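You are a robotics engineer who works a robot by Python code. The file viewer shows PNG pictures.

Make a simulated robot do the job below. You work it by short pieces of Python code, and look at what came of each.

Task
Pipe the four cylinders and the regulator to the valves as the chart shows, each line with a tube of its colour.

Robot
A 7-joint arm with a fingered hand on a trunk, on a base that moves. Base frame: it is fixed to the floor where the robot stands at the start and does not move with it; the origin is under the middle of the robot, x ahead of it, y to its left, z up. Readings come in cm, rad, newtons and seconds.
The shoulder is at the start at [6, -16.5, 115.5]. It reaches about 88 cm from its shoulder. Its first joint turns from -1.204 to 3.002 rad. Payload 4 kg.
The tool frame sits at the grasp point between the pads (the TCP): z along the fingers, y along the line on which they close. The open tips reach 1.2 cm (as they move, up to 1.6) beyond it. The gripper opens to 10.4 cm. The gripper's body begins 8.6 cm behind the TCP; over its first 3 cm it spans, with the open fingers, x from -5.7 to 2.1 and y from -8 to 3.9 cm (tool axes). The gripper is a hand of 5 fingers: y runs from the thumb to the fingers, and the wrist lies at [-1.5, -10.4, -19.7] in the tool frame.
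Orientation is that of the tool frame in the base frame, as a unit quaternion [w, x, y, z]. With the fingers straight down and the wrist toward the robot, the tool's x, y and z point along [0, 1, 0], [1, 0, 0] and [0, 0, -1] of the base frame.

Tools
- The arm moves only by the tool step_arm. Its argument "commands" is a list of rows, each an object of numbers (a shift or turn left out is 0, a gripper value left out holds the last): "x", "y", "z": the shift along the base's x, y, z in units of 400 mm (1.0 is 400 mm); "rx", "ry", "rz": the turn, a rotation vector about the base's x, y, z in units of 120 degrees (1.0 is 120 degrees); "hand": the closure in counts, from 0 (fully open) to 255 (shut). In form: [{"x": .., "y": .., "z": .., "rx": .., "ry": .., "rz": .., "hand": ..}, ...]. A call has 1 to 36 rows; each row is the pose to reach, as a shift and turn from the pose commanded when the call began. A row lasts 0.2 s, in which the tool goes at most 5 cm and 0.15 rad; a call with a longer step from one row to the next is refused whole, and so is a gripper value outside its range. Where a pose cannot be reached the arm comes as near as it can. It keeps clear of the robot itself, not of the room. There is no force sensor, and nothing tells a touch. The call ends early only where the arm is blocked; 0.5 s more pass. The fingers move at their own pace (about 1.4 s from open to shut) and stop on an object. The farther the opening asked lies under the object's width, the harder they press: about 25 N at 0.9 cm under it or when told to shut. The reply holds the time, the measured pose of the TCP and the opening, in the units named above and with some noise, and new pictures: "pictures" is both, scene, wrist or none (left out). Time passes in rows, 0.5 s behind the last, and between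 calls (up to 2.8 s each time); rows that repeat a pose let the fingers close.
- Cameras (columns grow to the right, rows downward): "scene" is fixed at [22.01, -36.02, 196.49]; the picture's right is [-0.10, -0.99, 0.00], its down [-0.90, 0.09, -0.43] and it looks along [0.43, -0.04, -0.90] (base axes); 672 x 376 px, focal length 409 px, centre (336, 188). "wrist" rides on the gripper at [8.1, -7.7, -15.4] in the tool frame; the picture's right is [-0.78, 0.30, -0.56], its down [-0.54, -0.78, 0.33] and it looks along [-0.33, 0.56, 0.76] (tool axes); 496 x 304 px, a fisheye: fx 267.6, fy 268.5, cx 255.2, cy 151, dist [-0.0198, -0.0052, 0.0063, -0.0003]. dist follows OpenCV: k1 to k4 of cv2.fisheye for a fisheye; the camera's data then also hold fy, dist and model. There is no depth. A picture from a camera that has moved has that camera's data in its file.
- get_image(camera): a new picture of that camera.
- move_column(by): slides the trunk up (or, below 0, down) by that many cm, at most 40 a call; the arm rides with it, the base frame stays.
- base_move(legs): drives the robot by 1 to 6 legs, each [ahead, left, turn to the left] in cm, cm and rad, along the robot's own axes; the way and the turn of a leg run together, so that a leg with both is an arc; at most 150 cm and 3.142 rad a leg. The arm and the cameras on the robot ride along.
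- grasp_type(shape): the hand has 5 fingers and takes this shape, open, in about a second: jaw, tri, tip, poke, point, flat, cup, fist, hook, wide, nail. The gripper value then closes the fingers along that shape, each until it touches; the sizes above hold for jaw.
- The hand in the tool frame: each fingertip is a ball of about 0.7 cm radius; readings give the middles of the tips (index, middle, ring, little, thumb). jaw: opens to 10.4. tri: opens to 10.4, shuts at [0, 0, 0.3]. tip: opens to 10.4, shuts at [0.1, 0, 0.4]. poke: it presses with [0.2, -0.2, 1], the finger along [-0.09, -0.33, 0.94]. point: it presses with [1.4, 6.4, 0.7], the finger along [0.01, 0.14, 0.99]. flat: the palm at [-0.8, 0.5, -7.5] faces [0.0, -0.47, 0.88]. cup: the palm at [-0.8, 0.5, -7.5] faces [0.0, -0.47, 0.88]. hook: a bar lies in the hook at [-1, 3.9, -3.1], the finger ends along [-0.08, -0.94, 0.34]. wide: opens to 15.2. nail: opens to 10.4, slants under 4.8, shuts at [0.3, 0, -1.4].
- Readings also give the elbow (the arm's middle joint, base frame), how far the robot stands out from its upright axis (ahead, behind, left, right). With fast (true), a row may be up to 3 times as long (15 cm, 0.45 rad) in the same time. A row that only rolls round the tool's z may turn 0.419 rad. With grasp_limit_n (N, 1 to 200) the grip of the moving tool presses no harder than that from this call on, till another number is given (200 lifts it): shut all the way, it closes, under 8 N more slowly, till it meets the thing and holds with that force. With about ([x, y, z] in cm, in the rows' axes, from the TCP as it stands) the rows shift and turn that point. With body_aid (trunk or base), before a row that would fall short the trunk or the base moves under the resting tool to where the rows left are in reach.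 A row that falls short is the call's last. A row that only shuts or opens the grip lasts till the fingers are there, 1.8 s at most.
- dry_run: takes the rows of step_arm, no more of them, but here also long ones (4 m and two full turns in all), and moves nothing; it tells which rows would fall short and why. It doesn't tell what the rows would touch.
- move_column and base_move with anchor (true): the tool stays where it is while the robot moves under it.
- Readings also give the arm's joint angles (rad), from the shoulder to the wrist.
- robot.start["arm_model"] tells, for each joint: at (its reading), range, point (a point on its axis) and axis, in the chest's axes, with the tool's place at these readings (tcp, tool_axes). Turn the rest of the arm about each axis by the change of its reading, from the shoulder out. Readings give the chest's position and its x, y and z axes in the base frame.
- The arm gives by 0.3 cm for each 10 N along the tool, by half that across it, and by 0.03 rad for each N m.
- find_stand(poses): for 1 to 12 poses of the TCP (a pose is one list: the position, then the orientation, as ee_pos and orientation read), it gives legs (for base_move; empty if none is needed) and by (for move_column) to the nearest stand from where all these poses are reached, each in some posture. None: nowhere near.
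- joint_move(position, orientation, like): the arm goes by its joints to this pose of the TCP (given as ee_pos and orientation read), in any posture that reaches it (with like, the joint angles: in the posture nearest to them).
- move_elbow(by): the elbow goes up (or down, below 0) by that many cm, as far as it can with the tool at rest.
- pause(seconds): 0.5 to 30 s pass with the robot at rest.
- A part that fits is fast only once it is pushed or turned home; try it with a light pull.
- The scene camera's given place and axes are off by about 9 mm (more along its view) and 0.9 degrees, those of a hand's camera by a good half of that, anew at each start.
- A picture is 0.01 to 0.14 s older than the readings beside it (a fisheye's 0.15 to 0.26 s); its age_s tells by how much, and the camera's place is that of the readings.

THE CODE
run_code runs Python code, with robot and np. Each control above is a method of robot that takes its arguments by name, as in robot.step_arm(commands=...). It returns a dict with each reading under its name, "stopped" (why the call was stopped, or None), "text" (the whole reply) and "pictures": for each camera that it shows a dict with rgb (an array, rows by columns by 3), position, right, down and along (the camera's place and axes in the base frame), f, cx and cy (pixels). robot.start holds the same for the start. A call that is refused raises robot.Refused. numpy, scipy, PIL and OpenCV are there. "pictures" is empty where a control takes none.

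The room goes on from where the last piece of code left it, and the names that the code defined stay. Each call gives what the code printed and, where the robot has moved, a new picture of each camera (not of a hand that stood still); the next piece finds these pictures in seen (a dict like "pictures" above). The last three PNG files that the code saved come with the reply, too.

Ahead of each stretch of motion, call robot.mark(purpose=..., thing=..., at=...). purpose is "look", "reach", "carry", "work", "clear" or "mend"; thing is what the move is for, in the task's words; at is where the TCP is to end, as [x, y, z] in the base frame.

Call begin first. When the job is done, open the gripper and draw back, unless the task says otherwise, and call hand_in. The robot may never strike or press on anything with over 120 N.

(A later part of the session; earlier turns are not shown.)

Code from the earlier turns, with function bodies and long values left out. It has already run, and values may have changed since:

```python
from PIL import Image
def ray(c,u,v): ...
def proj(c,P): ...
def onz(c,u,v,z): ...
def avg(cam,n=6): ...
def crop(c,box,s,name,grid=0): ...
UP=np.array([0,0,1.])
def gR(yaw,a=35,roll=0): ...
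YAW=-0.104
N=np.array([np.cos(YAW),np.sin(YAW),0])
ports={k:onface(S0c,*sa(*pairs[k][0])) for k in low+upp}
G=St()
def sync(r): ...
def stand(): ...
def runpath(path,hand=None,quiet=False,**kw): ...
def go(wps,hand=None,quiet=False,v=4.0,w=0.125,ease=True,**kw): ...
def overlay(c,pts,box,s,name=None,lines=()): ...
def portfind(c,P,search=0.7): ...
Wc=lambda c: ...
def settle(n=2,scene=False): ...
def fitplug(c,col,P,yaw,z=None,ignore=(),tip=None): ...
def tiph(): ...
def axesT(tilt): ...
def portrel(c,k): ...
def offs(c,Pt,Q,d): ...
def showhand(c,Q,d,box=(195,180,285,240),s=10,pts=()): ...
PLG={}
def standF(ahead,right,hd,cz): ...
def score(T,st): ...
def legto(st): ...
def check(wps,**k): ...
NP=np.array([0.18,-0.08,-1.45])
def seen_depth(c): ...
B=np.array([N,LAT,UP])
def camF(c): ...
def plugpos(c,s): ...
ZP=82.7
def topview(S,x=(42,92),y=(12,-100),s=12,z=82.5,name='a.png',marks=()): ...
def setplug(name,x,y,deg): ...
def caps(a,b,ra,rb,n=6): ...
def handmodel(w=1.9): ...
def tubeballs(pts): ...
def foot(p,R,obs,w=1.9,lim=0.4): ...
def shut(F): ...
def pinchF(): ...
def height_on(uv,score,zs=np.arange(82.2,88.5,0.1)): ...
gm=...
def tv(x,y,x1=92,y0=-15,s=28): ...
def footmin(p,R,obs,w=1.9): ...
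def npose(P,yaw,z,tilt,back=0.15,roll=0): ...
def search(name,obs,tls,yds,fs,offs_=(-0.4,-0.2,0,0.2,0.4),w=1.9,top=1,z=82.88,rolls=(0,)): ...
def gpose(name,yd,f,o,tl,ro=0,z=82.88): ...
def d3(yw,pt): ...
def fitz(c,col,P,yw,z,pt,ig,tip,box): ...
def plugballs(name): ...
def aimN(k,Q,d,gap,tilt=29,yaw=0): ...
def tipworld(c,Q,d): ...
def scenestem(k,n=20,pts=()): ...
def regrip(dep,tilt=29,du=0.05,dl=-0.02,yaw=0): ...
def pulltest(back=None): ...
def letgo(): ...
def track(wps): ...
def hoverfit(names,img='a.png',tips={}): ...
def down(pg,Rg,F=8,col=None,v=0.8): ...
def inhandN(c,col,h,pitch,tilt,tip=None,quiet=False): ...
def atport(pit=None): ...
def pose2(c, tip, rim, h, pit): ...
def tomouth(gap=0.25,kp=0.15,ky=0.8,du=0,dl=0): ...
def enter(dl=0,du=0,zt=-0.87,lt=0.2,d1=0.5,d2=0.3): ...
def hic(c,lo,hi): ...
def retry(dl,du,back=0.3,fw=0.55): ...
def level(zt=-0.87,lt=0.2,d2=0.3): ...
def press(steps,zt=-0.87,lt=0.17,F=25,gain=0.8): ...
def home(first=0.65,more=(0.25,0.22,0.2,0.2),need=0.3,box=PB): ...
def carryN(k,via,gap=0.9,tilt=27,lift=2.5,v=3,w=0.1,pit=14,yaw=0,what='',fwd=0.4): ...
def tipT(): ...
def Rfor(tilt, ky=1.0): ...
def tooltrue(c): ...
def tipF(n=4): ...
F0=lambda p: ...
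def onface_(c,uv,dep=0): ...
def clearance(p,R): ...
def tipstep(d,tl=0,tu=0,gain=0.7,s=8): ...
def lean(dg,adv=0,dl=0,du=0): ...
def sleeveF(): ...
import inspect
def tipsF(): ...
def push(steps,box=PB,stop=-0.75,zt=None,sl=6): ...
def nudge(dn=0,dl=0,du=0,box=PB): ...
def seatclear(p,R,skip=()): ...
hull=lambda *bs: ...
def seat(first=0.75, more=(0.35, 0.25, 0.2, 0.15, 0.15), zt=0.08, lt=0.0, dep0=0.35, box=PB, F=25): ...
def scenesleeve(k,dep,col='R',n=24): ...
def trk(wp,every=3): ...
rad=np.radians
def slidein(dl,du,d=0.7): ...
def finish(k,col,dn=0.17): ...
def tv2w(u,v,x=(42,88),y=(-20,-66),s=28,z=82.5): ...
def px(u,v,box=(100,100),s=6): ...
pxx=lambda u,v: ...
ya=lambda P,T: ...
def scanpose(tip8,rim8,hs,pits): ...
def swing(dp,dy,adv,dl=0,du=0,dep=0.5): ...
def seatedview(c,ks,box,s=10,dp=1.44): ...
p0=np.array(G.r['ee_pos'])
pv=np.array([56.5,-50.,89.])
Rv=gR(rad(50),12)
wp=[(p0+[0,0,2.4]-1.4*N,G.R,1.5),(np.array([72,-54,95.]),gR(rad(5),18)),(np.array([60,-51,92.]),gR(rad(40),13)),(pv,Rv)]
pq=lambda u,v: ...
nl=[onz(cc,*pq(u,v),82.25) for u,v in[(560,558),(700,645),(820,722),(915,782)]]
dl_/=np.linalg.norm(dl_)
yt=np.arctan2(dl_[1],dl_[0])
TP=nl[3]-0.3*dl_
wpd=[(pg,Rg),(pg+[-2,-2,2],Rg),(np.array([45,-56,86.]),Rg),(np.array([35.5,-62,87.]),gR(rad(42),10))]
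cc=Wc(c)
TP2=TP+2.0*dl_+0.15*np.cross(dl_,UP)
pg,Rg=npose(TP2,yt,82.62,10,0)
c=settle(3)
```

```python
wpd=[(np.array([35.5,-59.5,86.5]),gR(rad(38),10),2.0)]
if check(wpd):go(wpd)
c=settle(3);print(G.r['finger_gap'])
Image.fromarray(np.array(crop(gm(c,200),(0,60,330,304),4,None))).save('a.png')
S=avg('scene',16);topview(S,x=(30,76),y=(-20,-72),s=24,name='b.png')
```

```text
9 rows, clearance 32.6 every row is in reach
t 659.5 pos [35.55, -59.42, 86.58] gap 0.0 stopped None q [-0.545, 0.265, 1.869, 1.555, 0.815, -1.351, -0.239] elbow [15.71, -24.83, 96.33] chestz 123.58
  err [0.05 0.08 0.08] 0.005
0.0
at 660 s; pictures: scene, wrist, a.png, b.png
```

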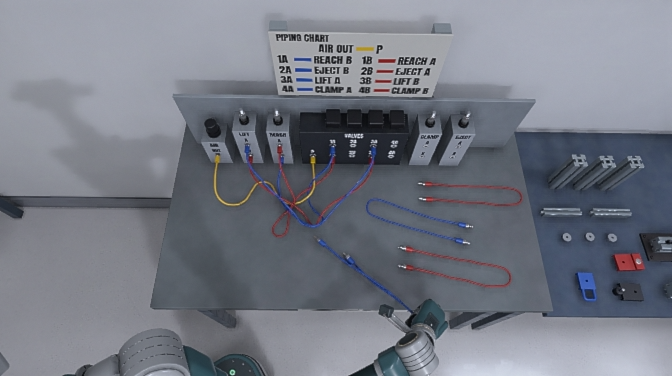

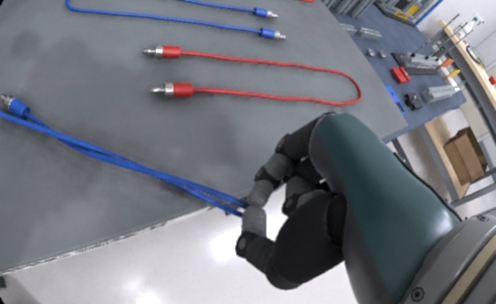

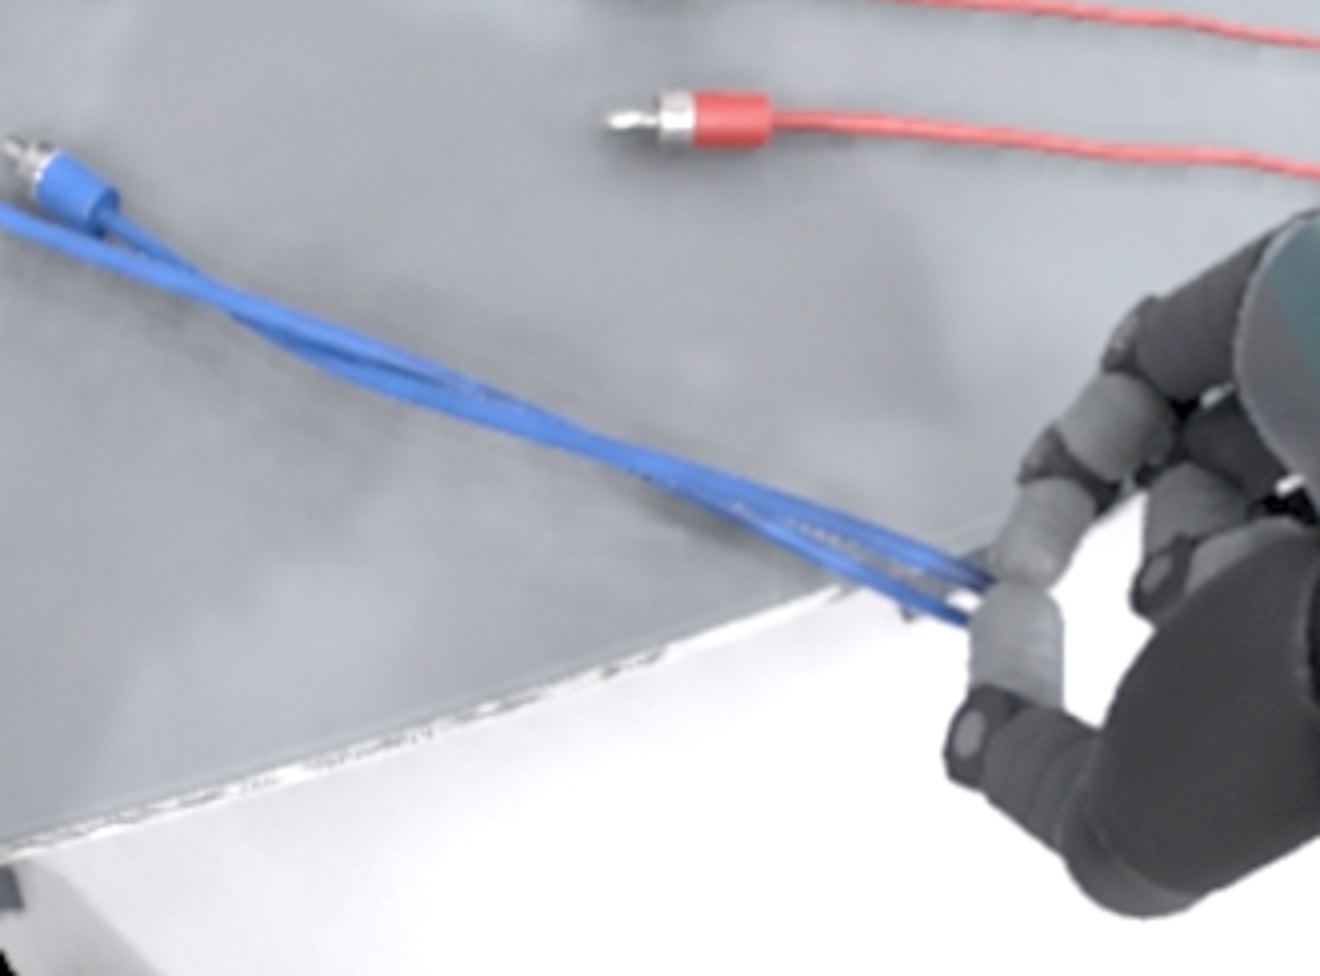

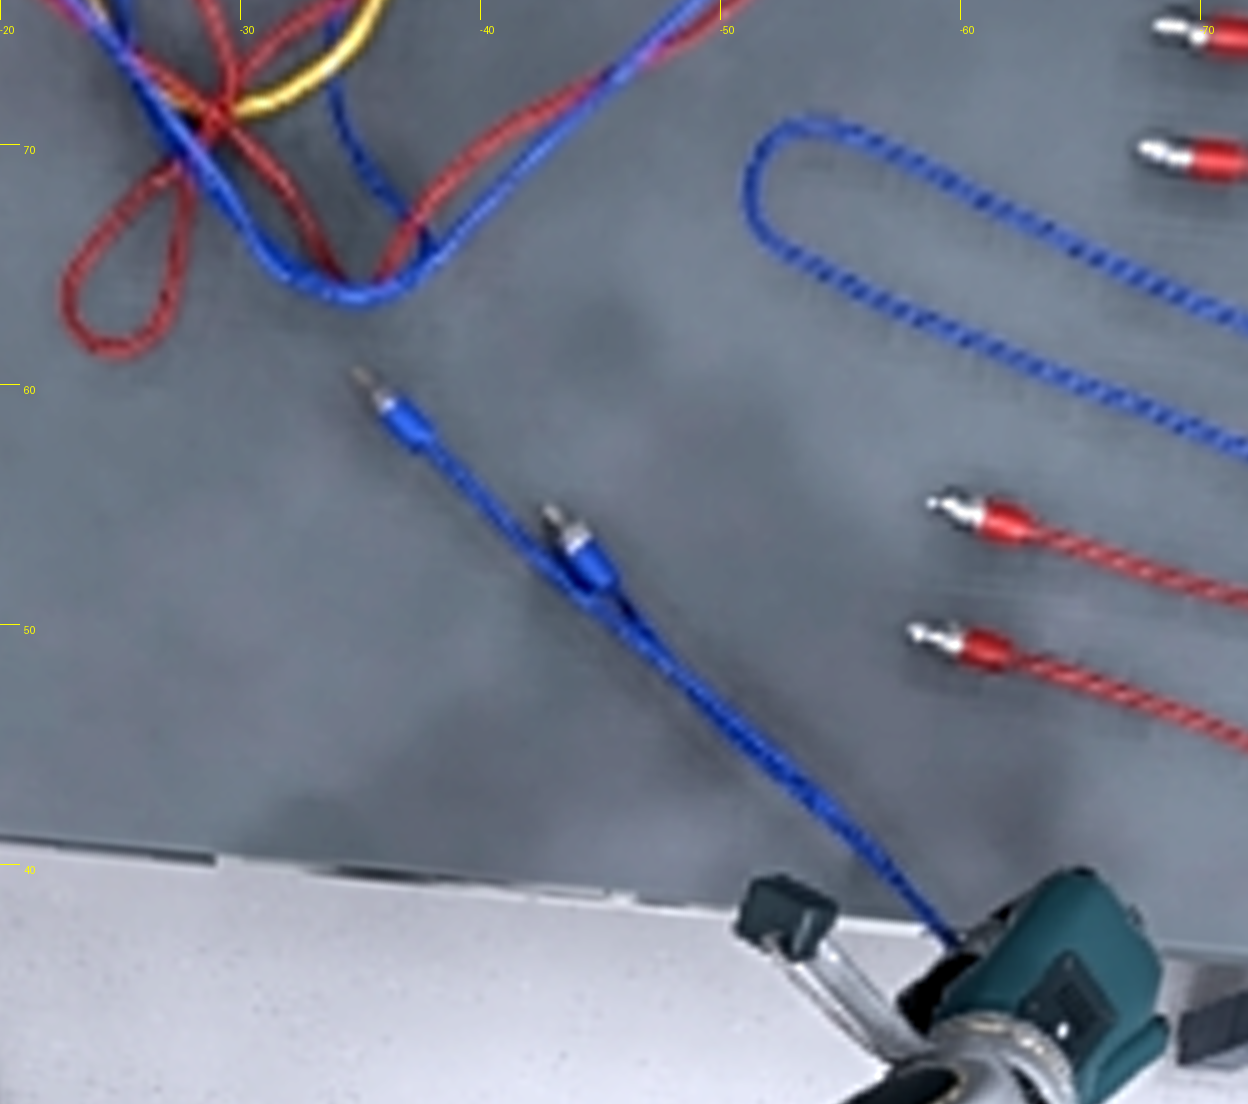

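```python
wpd=[(np.array([39.5,-64,88.]),gR(rad(52),10),2.0),(np.array([40.2,-65,82.6]),gR(rad(58),10),1.6)]
if check(wpd):
    robot.mark(purpose='mend',thing='spare blue tube, laid on the bench',at=wpd[-1][0].tolist())
    go(wpd)
    robot.mark(purpose='clear',thing='spare blue tube',at=(G.p+[2,0,8]).tolist())
    runpath([(G.p,G.R)],hand=[200],quiet=True)
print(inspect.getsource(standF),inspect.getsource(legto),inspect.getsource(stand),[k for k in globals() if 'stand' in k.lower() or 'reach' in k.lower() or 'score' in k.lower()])
print(stand(),G.r['text'])
```

```text
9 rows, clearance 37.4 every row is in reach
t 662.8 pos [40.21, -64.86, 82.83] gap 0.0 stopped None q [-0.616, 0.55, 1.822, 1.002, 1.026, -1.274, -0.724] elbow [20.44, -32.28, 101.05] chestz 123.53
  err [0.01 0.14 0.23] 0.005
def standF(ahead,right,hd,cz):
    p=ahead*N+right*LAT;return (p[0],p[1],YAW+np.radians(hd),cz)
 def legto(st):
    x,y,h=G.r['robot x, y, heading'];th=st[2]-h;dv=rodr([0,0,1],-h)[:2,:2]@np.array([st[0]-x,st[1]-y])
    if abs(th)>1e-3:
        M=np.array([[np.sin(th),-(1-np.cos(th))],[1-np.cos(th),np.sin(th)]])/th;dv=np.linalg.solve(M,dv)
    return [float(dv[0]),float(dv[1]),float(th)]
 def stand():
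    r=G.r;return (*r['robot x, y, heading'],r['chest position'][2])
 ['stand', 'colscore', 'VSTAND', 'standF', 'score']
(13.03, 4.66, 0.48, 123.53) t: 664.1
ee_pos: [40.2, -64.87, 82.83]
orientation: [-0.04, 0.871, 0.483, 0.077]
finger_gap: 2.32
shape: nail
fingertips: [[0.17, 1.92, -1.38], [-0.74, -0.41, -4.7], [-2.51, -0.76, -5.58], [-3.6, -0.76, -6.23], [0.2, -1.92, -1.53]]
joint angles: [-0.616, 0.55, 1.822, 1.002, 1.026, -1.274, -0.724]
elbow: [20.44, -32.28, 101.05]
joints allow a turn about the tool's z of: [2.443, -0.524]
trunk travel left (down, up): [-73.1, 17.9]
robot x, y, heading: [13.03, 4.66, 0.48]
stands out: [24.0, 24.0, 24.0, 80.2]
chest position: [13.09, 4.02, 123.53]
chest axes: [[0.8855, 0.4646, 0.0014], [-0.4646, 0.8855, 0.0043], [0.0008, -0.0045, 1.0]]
at 664 s; pictures: scene, wrist
```

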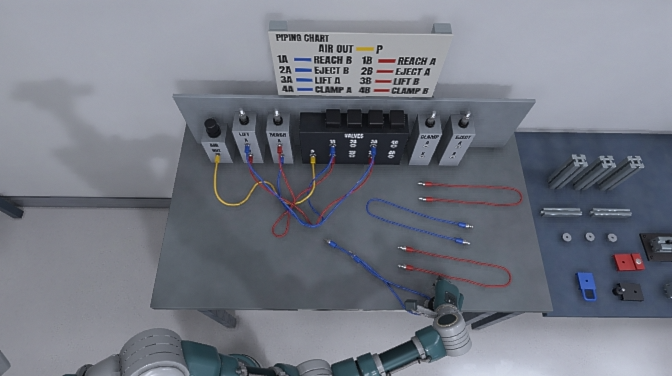

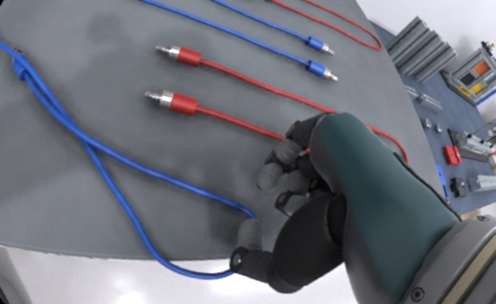

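```python
for nm,v in dict(R4a=(69.3,-70.6,82),R4b=(74.5,-71.4,82),B4a=(60.3,-78.8,-110),B4b=(55.5,-76.8,-110),R3a=(54.3,-61.8,73),R3b=(49.3,-60.2,73),B3a=(57.5,-38,47),B3b=(52,-45,40)).items():setplug(nm,*v)
T={}
for nm,yd in dict(R4a=75,R4b=75,B4a=-95,B4b=-95,R3a=70,R3b=70,B3a=45,B3b=40).items():T[nm]=gpose(nm,yd,-0.35,0,32)
for k in('4B','CB','EB','2B'):T[k]=(ports[k]-1.0*N-1.2*UP,gR(YAW,31))
for k in('4A','CA','EA','2A'):T[k]=(ports[k]-1.0*N-1.0*UP,gR(YAW,19));T[k+'m']=(ports[k]-3.0*N-1.5*UP,gR(YAW,32))
import time;t0=time.time()
for a in[(13.5,40,65,123),(12.5,30,40,123),(12.5,35,50,123),(12.5,25,35,123),(12.5,35,35,123),(12.5,30,55,123),(16,25,0,123),(16,20,10,123)]:
    s,o=score(T,standF(*a));print(a,s,{k:float(v) for k,v in o.items()})
print(time.time()-t0)
```

```text
(13.5, 40, 65, 123) 0.1 {'R4a': 0.79, 'R4b': 0.81, 'B4a': 0.5, 'B4b': 0.5, 'R3a': 0.47, 'R3b': 0.38, 'B3a': 0.2, 'B3b': 0.1, '4B': 0.65, 'CB': 0.76, 'EB': 0.88, '2B': 0.5, '4A': 0.75, '4Am': 0.63, 'CA': 0.89, 'CAm': 0.77, 'EA': 0.81, 'EAm': 0.82, '2A': 0.58, '2Am': 0.47}
(12.5, 30, 40, 123) 0.15 {'R4a': 0.88, 'R4b': 0.73, 'B4a': 0.43, 'B4b': 0.56, 'R3a': 0.59, 'R3b': 0.48, 'B3a': 0.24, 'B3b': 0.15, '4B': 0.56, 'CB': 0.71, 'EB': 0.89, '2B': 0.48, '4A': 0.57, '4Am': 0.55, 'CA': 0.72, 'CAm': 0.7, 'EA': 0.89, 'EAm': 0.83, '2A': 0.44, '2Am': 0.45}
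(12.5, 35, 50, 123) 0.13 {'R4a': 0.83, 'R4b': 0.88, 'B4a': 0.47, 'B4b': 0.58, 'R3a': 0.52, 'R3b': 0.42, 'B3a': 0.23, 'B3b': 0.13, '4B': 0.54, 'CB': 0.7, 'EB': 0.86, '2B': 0.49, '4A': 0.62, '4Am': 0.55, 'CA': 0.76, 'CAm': 0.69, 'EA': 0.94, 'EAm': 0.83, '2A': 0.47, '2Am': 0.48}
(12.5, 25, 35, 123) 0.17 {'R4a': 0.79, 'R4b': 0.51, 'B4a': 0.39, 'B4b': 0.55, 'R3a': 0.68, 'R3b': 0.58, 'B3a': 0.25, 'B3b': 0.17, '4B': 0.61, 'CB': 0.79, 'EB': 0.82, '2B': 0.49, '4A': 0.6, '4Am': 0.6, 'CA': 0.75, 'CAm': 0.73, 'EA': 0.76, 'EAm': 0.87, '2A': 0.46, '2Am': 0.46}
(12.5, 35, 35, 123) 0.17 {'R4a': 0.9, 'R4b': 0.91, 'B4a': 0.39, 'B4b': 0.5, 'R3a': 0.47, 'R3b': 0.26, 'B3a': 0.31, 'B3b': 0.17, '4B': 0.52, 'CB': 0.61, 'EB': 0.78, '2B': 0.48, '4A': 0.5, '4Am': 0.49, 'CA': 0.58, 'CAm': 0.59, 'EA': 0.73, 'EAm': 0.73, '2A': 0.39, '2Am': 0.4}
(12.5, 30, 55, 123) 0.14 {'R4a': 0.78, 'R4b': 0.63, 'B4a': 0.48, 'B4b': 0.56, 'R3a': 0.67, 'R3b': 0.57, 'B3a': 0.2, 'B3b': 0.14, '4B': 0.67, 'CB': 0.83, 'EB': 0.93, '2B': 0.52, '4A': 0.75, '4Am': 0.67, 'CA': 0.93, 'CAm': 0.82, 'EA': 0.89, 'EAm': 0.91, '2A': 0.59, '2Am': 0.5}
(16, 25, 0, 123) 0.2 {'R4a': 0.82, 'R4b': 0.52, 'B4a': 0.2, 'B4b': 0.3, 'R3a': 0.65, 'R3b': 0.52, 'B3a': 0.39, 'B3b': 0.25, '4B': 0.56, 'CB': 0.68, 'EB': 0.68, '2B': 0.43, '4A': 0.39, '4Am': 0.48, 'CA': 0.51, 'CAm': 0.6, 'EA': 0.6, 'EAm': 0.77, '2A': 0.28, '2Am': 0.31}
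(16, 20, 10, 123) 0.21 {'R4a': 0.7, 'R4b': 0.37, 'B4a': 0.28, 'B4b': 0.49, 'R3a': 0.74, 'R3b': 0.61, 'B3a': 0.3, 'B3b': 0.21, '4B': 0.65, 'CB': 0.77, 'EB': 0.7, '2B': 0.51, '4A': 0.48, '4Am': 0.52, 'CA': 0.61, 'CAm': 0.66, 'EA': 0.63, 'EAm': 0.85, '2A': 0.32, '2Am': 0.43}
14.35879135131836
at 664 s; pictures: none, as the robot has not moved
```

```python
st=standF(12.3,28,np.degrees(0.48-YAW),123.5);leg=legto(st);print(st,leg)
sh=np.array([st[0]-13.03,st[1]-4.66,0])
pv=np.array([64,-69,95.])-sh;Rv=gR(rad(72),28)
wp=[(G.p+[0.5,0,3.5],G.R,2.0),(np.array([50,-52,94.]),gR(rad(66),20)),(pv,Rv)]
if check(wp):
    trk(wp,5)
    robot.mark(purpose='reach',thing='plug of a red tube for 4B',at=[69.3,-70.6,81.5])
    if go(wp):
        r=robot.base_move(legs=[leg]);print(r['text']);G.r=r;sync(r)
```

```text
(np.float64(9.483961722853502), np.float64(-29.07480816857524), np.float64(0.48), 123.5) [-18.7233498509447, -28.28511693440011, 0.0]
14 rows, clearance 12.7 every row is in reach
0 [-0.62  0.57  1.82  0.97  1.03 -1.28 -0.72] [ 20.4 -32.2 101.5] 0.0
5 [-0.55  0.52  1.75  1.43  1.07 -1.54 -0.38] [ 20.8 -30.3  99.4] 0.0
10 [-0.32  0.53  1.42  1.69  1.01 -1.57 -0.04] [ 26.8 -27.7  96.7] 0.0
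13 [-0.2   0.56  1.23  1.71  0.96 -1.52  0.08] [ 30.5 -26.6  96.3] 0.0
t 668.0 pos [67.59, -35.26, 94.82] gap 2.32 stopped None q [-0.19, 0.548, 1.239, 1.721, 0.949, -1.527, 0.082] elbow [30.81, -26.28, 95.87] chestz 123.57
  err [ 0.04  0.01 -0.18] 0.006
t: 671.0
ee_pos: [64.12, -69.1, 94.78]
orientation: [-0.141, 0.787, 0.568, 0.197]
finger_gap: 2.32
shape: nail
fingertips: [[0.17, 1.92, -1.38], [-0.74, -0.41, -4.7], [-2.51, -0.76, -5.58], [-3.6, -0.76, -6.23], [0.2, -1.92, -1.53]]
joint angles: [-0.19, 0.548, 1.237, 1.721, 0.949, -1.527, 0.082]
elbow: [27.43, -59.91, 96.07]
trunk travel left (down, up): [-73.1, 17.9]
robot x, y, heading: [9.72, -28.96, 0.478]
stands out: [33.6, 24.0, 24.0, 69.0]
chest position: [9.81, -29.48, 123.53]
chest axes: [[0.8873, 0.4613, -0.0002], [-0.4613, 0.8873, 0.0042], [0.0022, -0.0037, 1.0]]
at 671 s; pictures: scene, wrist
```

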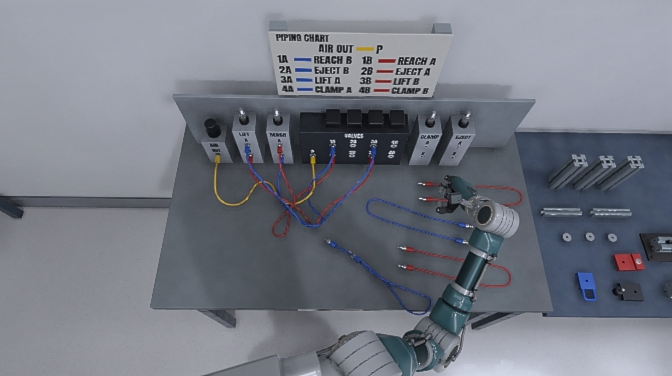

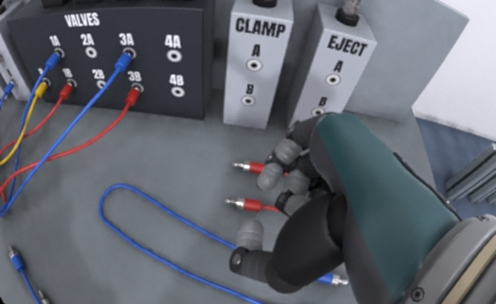

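```python
c=settle(14);G.c=c;cc=Wc(c)
for k in('2A','2B','4A','4B','CA','CB','EA'):
    uv,sc,dd_=portfind(cc,ports[k],0.8);dist=np.linalg.norm(ports[k]-cc['position']);r_=ray(cc,*uv)
    Pf=cc['position']+r_*((ports[k]-cc['position'])@N)/(r_@N);print(k,round(sc),(uv-proj(cc,ports[k])).round(1),'on face: right,up',(B@(Pf-ports[k]))[1:].round(2))
for nm in('R4a','R4b'):
    P,yw=fitplug(cc,'R',*PLG[nm],ZP);print(nm,P,np.degrees(yw))
overlay(gm(c,220),[proj(cc,p) for p in ports.values()],(20,10,380,230),4,'a.png')
```

```text
2A 75 [ 2.2 -0.7] on face: right,up [0.43 0.13]
2B 46 [ 2.2 -0.6] on face: right,up [0.45 0.15]
4A 88 [ 2.5 -0.5] on face: right,up [0.33 0.1 ]
4B 74 [ 2.5 -0.6] on face: right,up [0.38 0.18]
CA 83 [ 2.5 -0.3] on face: right,up [0.27 0.1 ]
CB 66 [ 2.2 -0.4] on face: right,up [0.27 0.12]
EA 83 [ 2.  -0.1] on face: right,up [0.22 0.08]
R4a [ 69.39 -70.81  82.7 ] 82.72010618665134
R4b [ 74.6  -71.35  82.7 ] 79.91383068263914
at 671 s; pictures: scene, wrist, a.png
```

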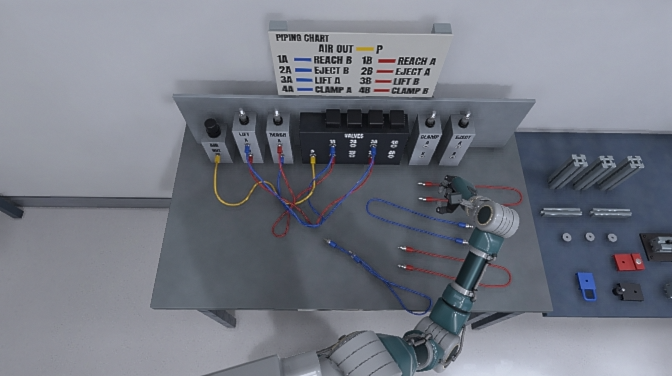

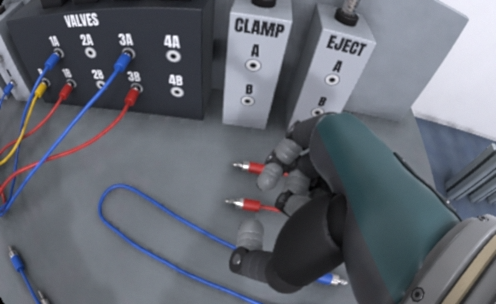

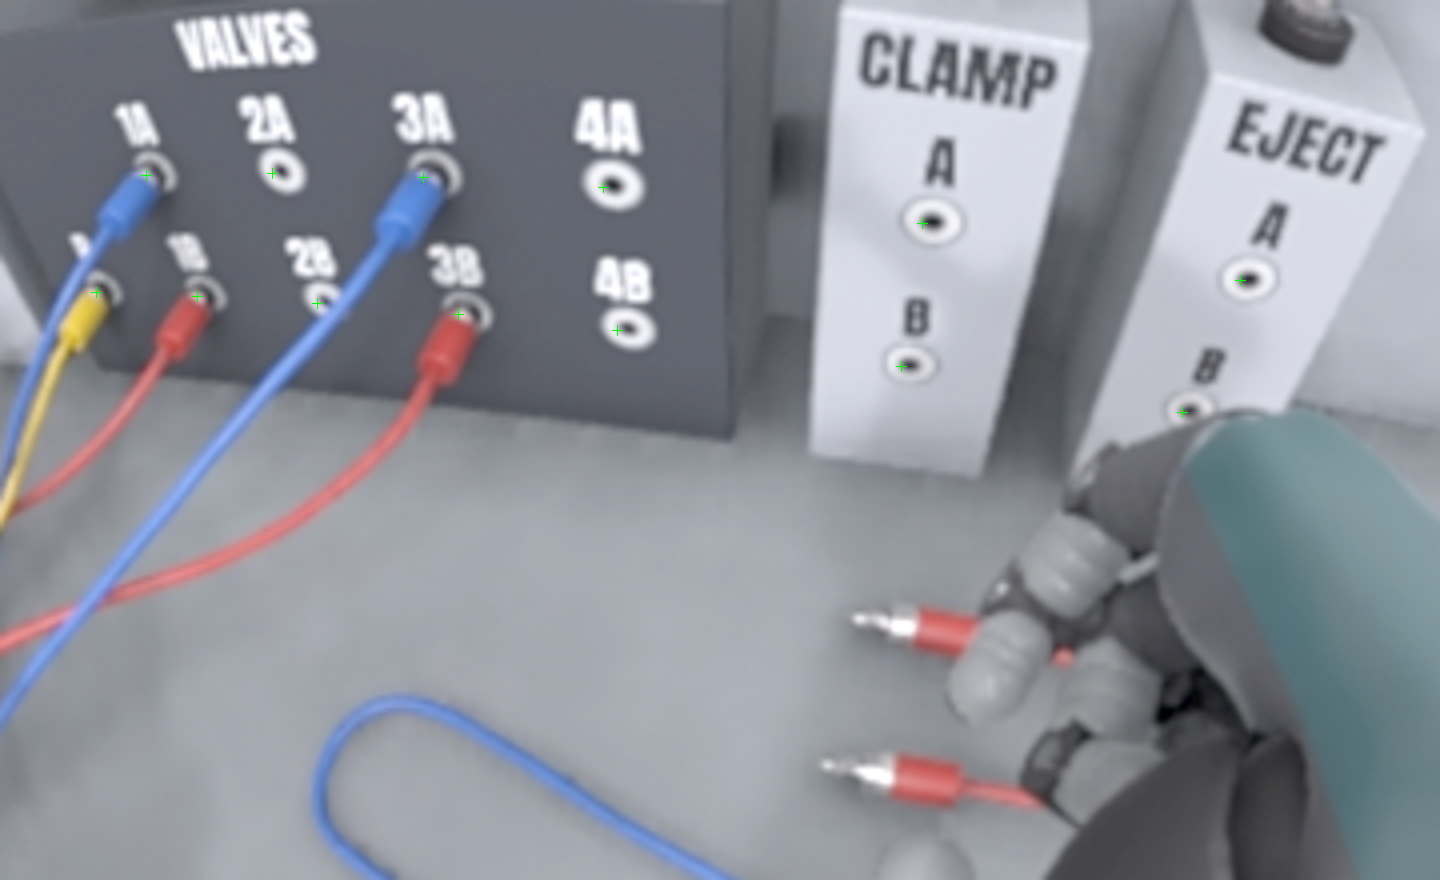

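```python
setplug('R4a',69.35,-70.7,82.5);setplug('R4b',74.55,-71.3,81)
obs={'R4b':plugballs('R4b')}
pg,Rg=gpose('R4a',80,-0.35,0,32);print(foot(pg,Rg,obs,lim=0.8))
wp=[(pg+[-0.5,0,5],Rg,3),(pg+[0,0,1.5],Rg,1.8)]
if check(wp):
    robot.mark(purpose='reach',thing='plug of a red tube for 4B',at=pg.tolist())
    if go(wp):hoverfit(['R4a'])
```

```text
[(0.47, 'index', 'R4b'), (0.54, 'little', 'bench'), (0.78, 'ring', 'bench')]
7 rows, clearance 6.7 every row is in reach
t 673.2 pos [69.38, -70.17, 82.99] gap 2.32 stopped None q [-0.056, 0.616, 1.1, 1.175, 1.054, -1.316, -0.326] elbow [31.52, -60.17, 96.65] chestz 123.7
  err [-0.11  0.28 -0.06] 0.003
R4a moved by [-0.07 -0.  ] -0.9 -> [ 69.28 -70.7 ] 82
at 674 s; pictures: scene, wrist, a.png
```

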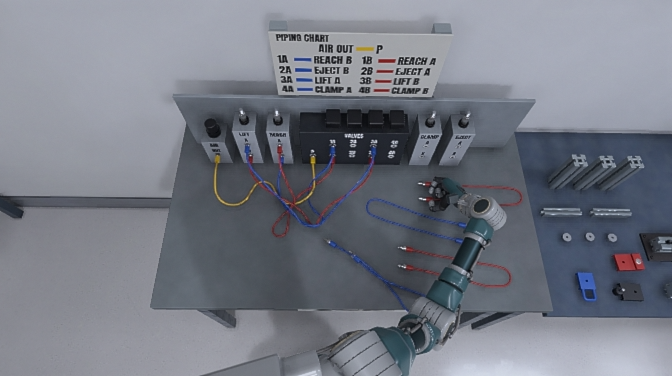

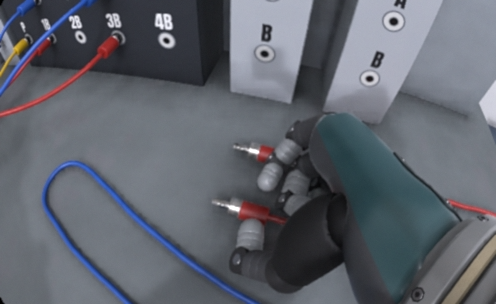

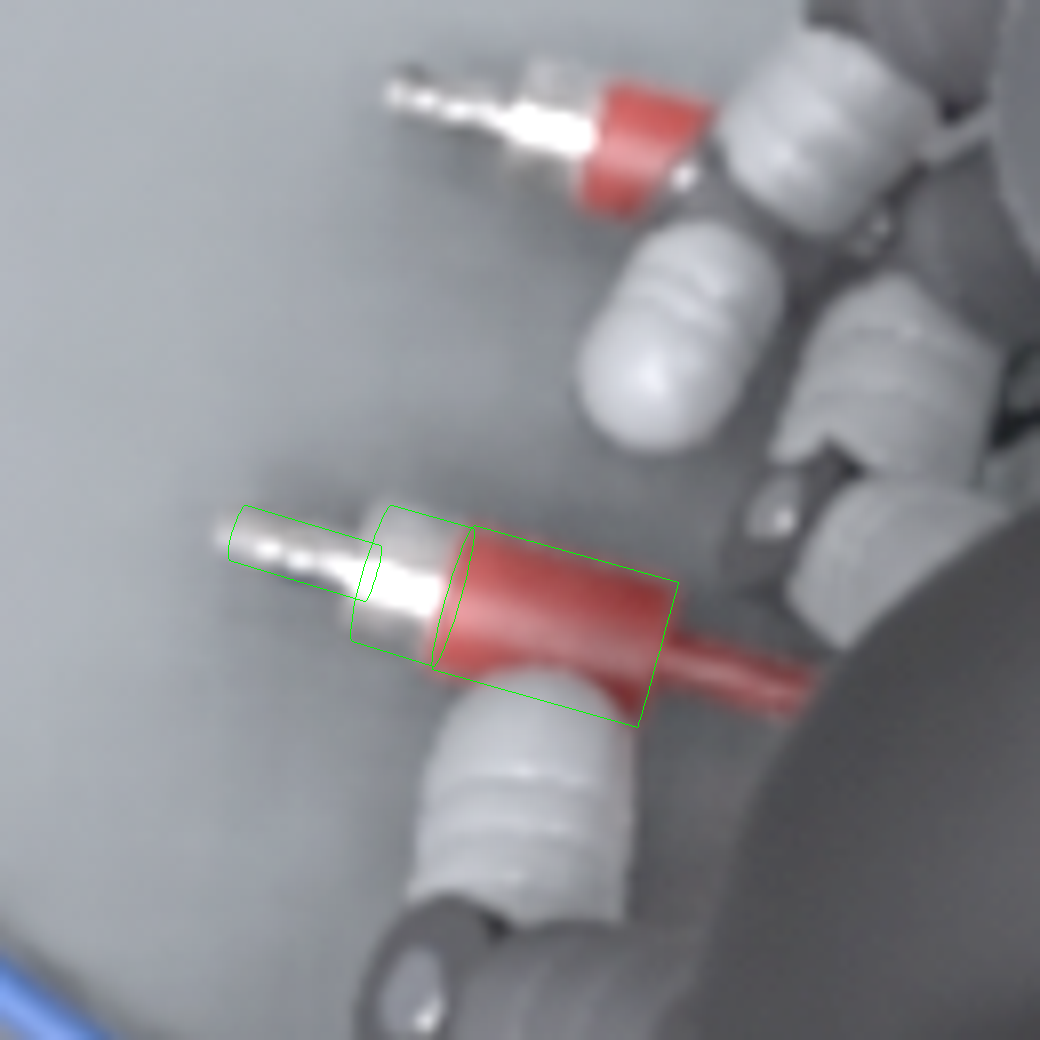

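```python
PLG['R4a']=G.fit['R4a']
pg,Rg=gpose('R4a',80,-0.38,0,32,z=82.82)
ok=down(pg,Rg,15);Image.open('a.png').save('c.png')
G.col='R';G.h=1.05
if ok and 0.55<G.r['finger_gap']<0.85:
    via=[(G.p+[-0.3,0.8,3.0],G.R,1.8),(np.array([70,-62,87.5]),gR(rad(35),32)),(np.array([75,-59.3,87.]),gR(rad(-3),32))]
    pp,Rp=aimN('4B',NP+[0.4,0,0.3],axesT(33)[0],-1.6,31);print(seatclear(pp,Rp))
    carryN('4B',via,gap=0.9,tilt=31,lift=0,v=2.8,w=0.11,pit=2,what='red',fwd=0.4)
```

```text
down: err [ 0.07  0.06 -0.04] tips [82.71, 82.86] [[0.17, 1.92, -1.38], [-0.74, -0.41, -4.7]]
gap 0.75 [82.75, 82.86] [0.25, 1.01, -1.39] [0.13, -1.25, -1.59]
(0.7, '3A')
20 rows, clearance 1.1 every row is in reach
lowest elbow [ 29.2 -44.2  90.6]
t 681.8 pos [78.7, -59.91, 86.39] gap 0.74 stopped None q [0.34, 0.236, 0.602, 1.529, -0.627, -1.395, 1.625] elbow [37.76, -43.21, 93.34] chestz 123.6
  err [ 0.12 -0.06 -0.16] 0.004
gap 0.74 [0.42, 1.04, -1.5] [0.13, -1.25, -1.59] elbow [37.76, -43.21, 93.34]
in hand: fwd of pinch 0.44 right -0.09 yaw -0.1 pitch 2 cost 11.8
port 4B score 30 px off [-0.68 -1.78]
tip->port: ahead,right,up [ 0.96 -0.07  0.09]  axis yaw(right),pitch deg [-0.2  -0.03]
cols from 385 rows from 154 port at [390.34 155.91]
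[[ 26  25  21  34  69  68  58  70  41  37  25]
 [ 25  22  25  66 120 125 125 127  80  30  24]
 [ 24  23  46 108 106  63  63  97  97  43  25]
 [ 25  23  25  56  88 101 103  68  43  25  25]
 [ 25  24  22  22  33  37  40  27  22  24  26]
 [ 23  25  24  23  18   7  18  23  24  25  26]
 [ 25  26  26  25  21  16  27  24  23  25  26]]
at 682 s; pictures: scene, wrist, c.png, a.png, b.png
```

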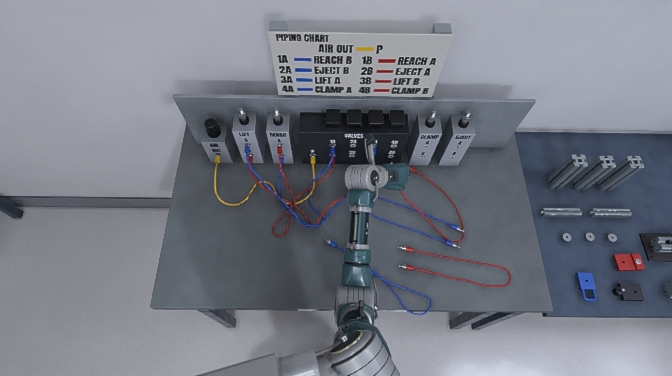

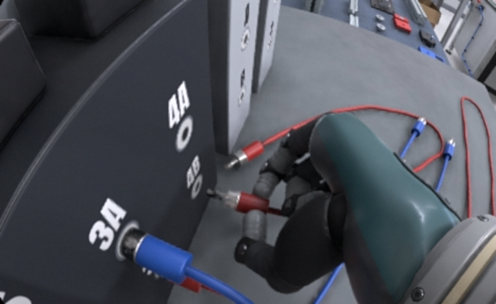

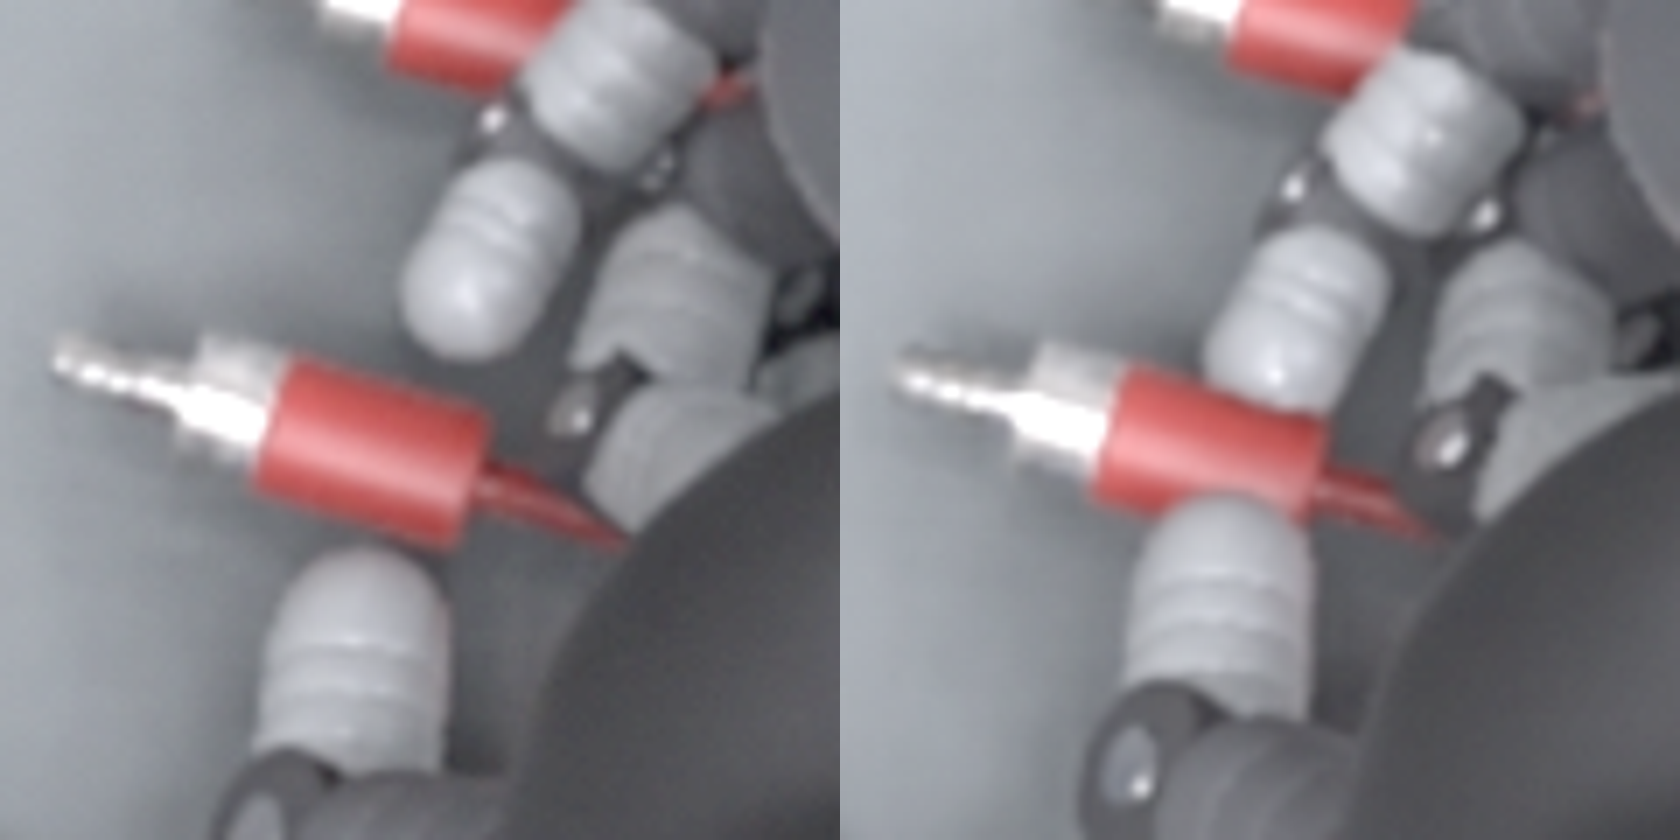

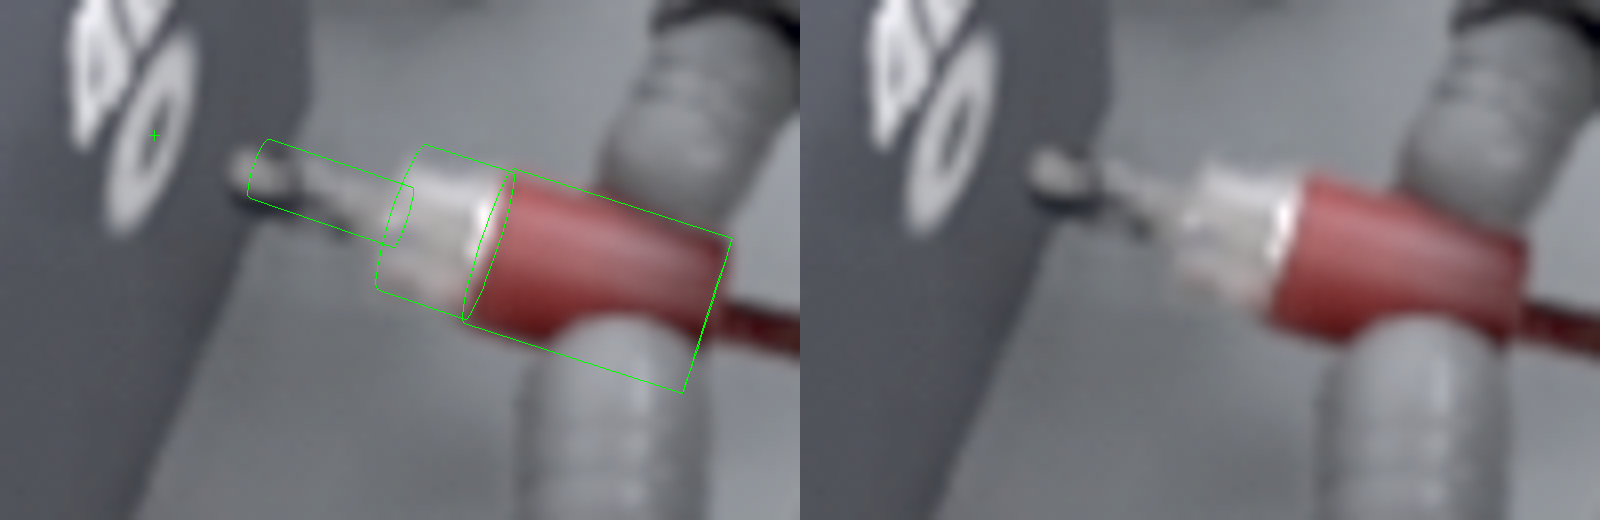

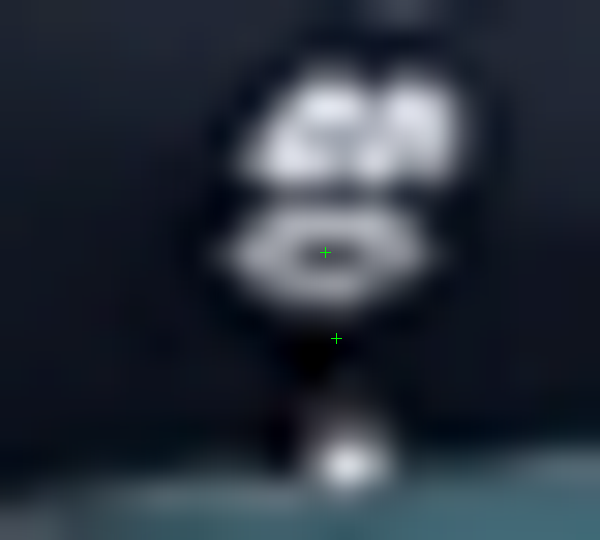

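```python
BX=(230,192,268,212)
def mouth(gap=0.42,kp=0.5,ky=0.8,dl=0,du=0):
    tomouth(gap,kp=kp,ky=ky,dl=dl,du=du)
    G.Pt,uv=portrel(G.c,G.k);offs(G.c,G.Pt,G.Q,G.d);print(tipsF())
    Image.fromarray(showhand(gm(G.c,220),G.Q,G.d,(178,170,278,235),8,[uv])).save('b.png')
mouth(dl=0.16,du=-0.08)
```

```text
tip->port: ahead,right,up [ 0.96 -0.07  0.09]  axis yaw(right),pitch deg [-0.2  -0.03]
gap 0.74 err [ 0.11 -0.02  0.09] shift [-0.03 -0.11 -0.44] tcpF [-3.22  0.28 -0.96] depth -0.31
cols from 385 rows from 154 port at [390.34 155.91]
[[ 25  24  20  31  62  62  53  65  38  34  24]
 [ 23  22  23  60 108 112 117 117  74  27  23]
 [ 23  22  41  97 101  50  54  94  92  40  24]
 [ 23  22  24  51  75  26  53  72  44  24  25]
 [ 24  24  22  22  30  11  41  29  21  25  26]
 [ 22  23  22  22  21  19  42  28  20  25  25]
 [ 21  22  22  21  22  49  56  65  25  21  23]]
port 4B score 27 px off [-0.27 -1.25]
tip->port: ahead,right,up [ 0.43 -0.16  0.08]  axis yaw(right),pitch deg [ 0.25 -0.17]
[-3.72  0.13  0.37]
at 684 s; pictures: scene, wrist, a.png, b.png
```

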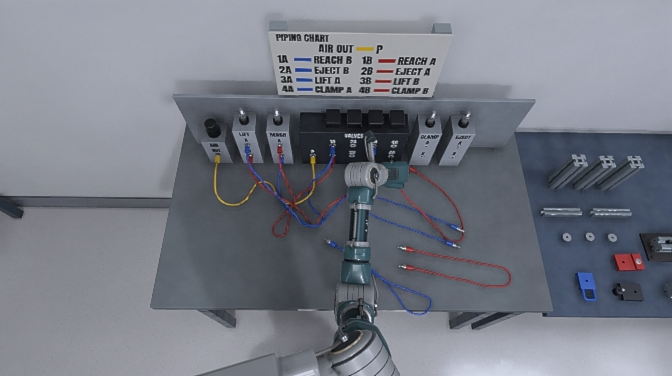

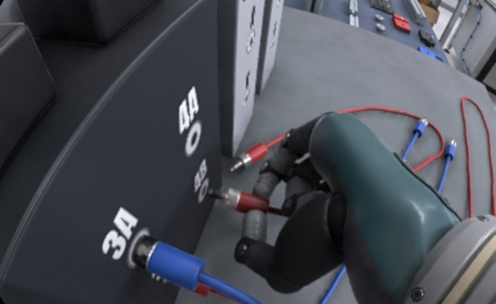

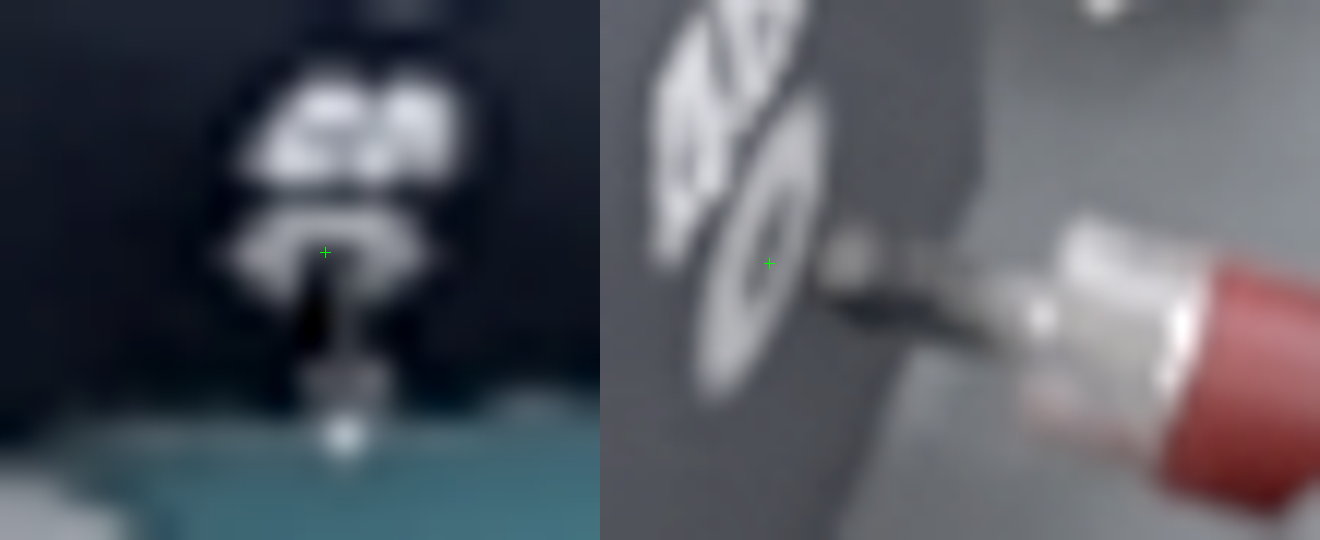

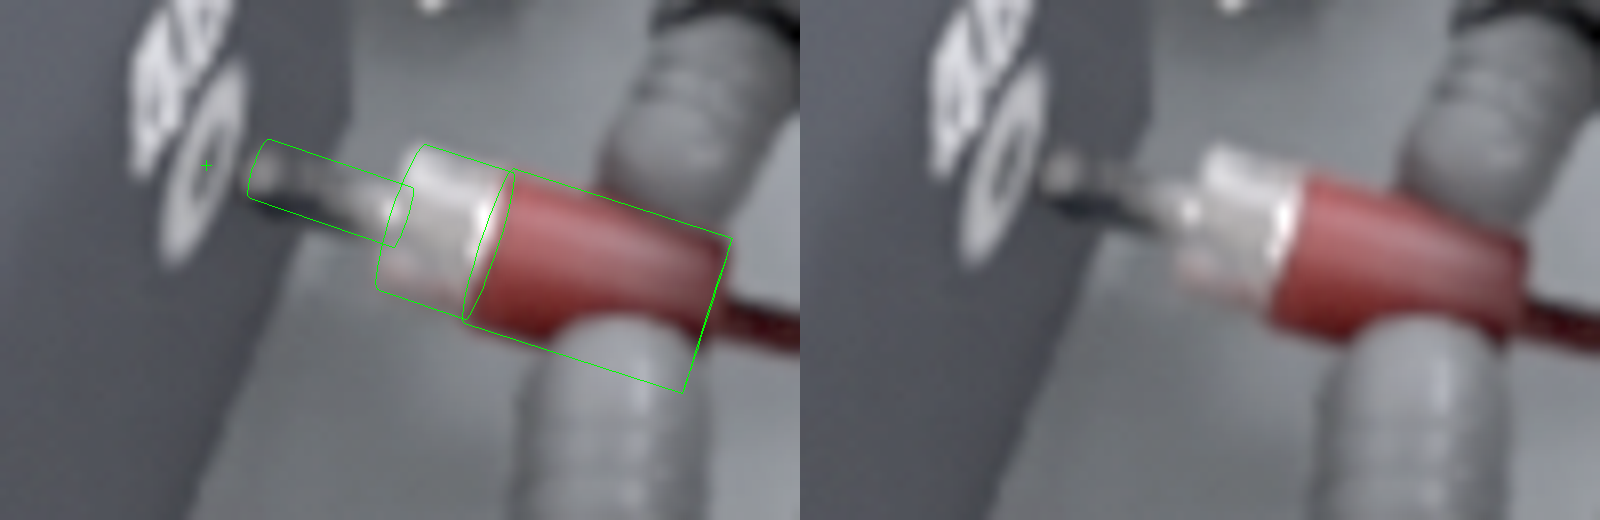

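```python
slidein(0.0,-0.17,0.85);a=np.array(Image.open('a.png'))
if abs(G.s[0])<1.2:
    Image.fromarray(a).save('b.png');t=tipsF()
    ims=seat(first=0.85,more=(0.4,0.25,0.15),zt=max(t[2],0.22),lt=t[1]-0.03,dep0=0.42)
```

```text
gap 0.74 err [-0.03  0.07 -0.12] shift [ 0.03 -0.05  0.96] tcpF [-2.51  0.37 -1.34] depth 0.4
tips [-3.72  0.13  0.37] -> [-3.01  0.22 -0.01] advance 0.81
gap 0.71 err [-0.21  0.11 -0.26] shift [ 1.19  0.12 -0.03] tcpF [-1.83  0.4  -1.34] depth 0.99
   depth 0.95 tips [-2.33  0.25 -0.  ]
gap 0.72 err [-0.54  0.11 -0.16] shift [ 2.93  0.55 -0.79] tcpF [-1.76  0.37 -1.1 ] depth 0.94
   depth 0.92 tips [-2.26  0.22  0.24]
gap 0.72 err [-0.34  0.07 -0.18] shift [2.42 0.29 0.72] tcpF [-1.32  0.3  -1.13] depth 1.42
   depth 1.46 tips [-1.82  0.15  0.21]
gap 0.72 err [-0.47  0.04 -0.22] shift [2.52 0.26 1.02] tcpF [-1.3   0.3  -1.16] depth 1.43
   depth 1.46 tips [-1.8   0.15  0.18]
at 692 s; pictures: scene, wrist, b.png, a.png
```

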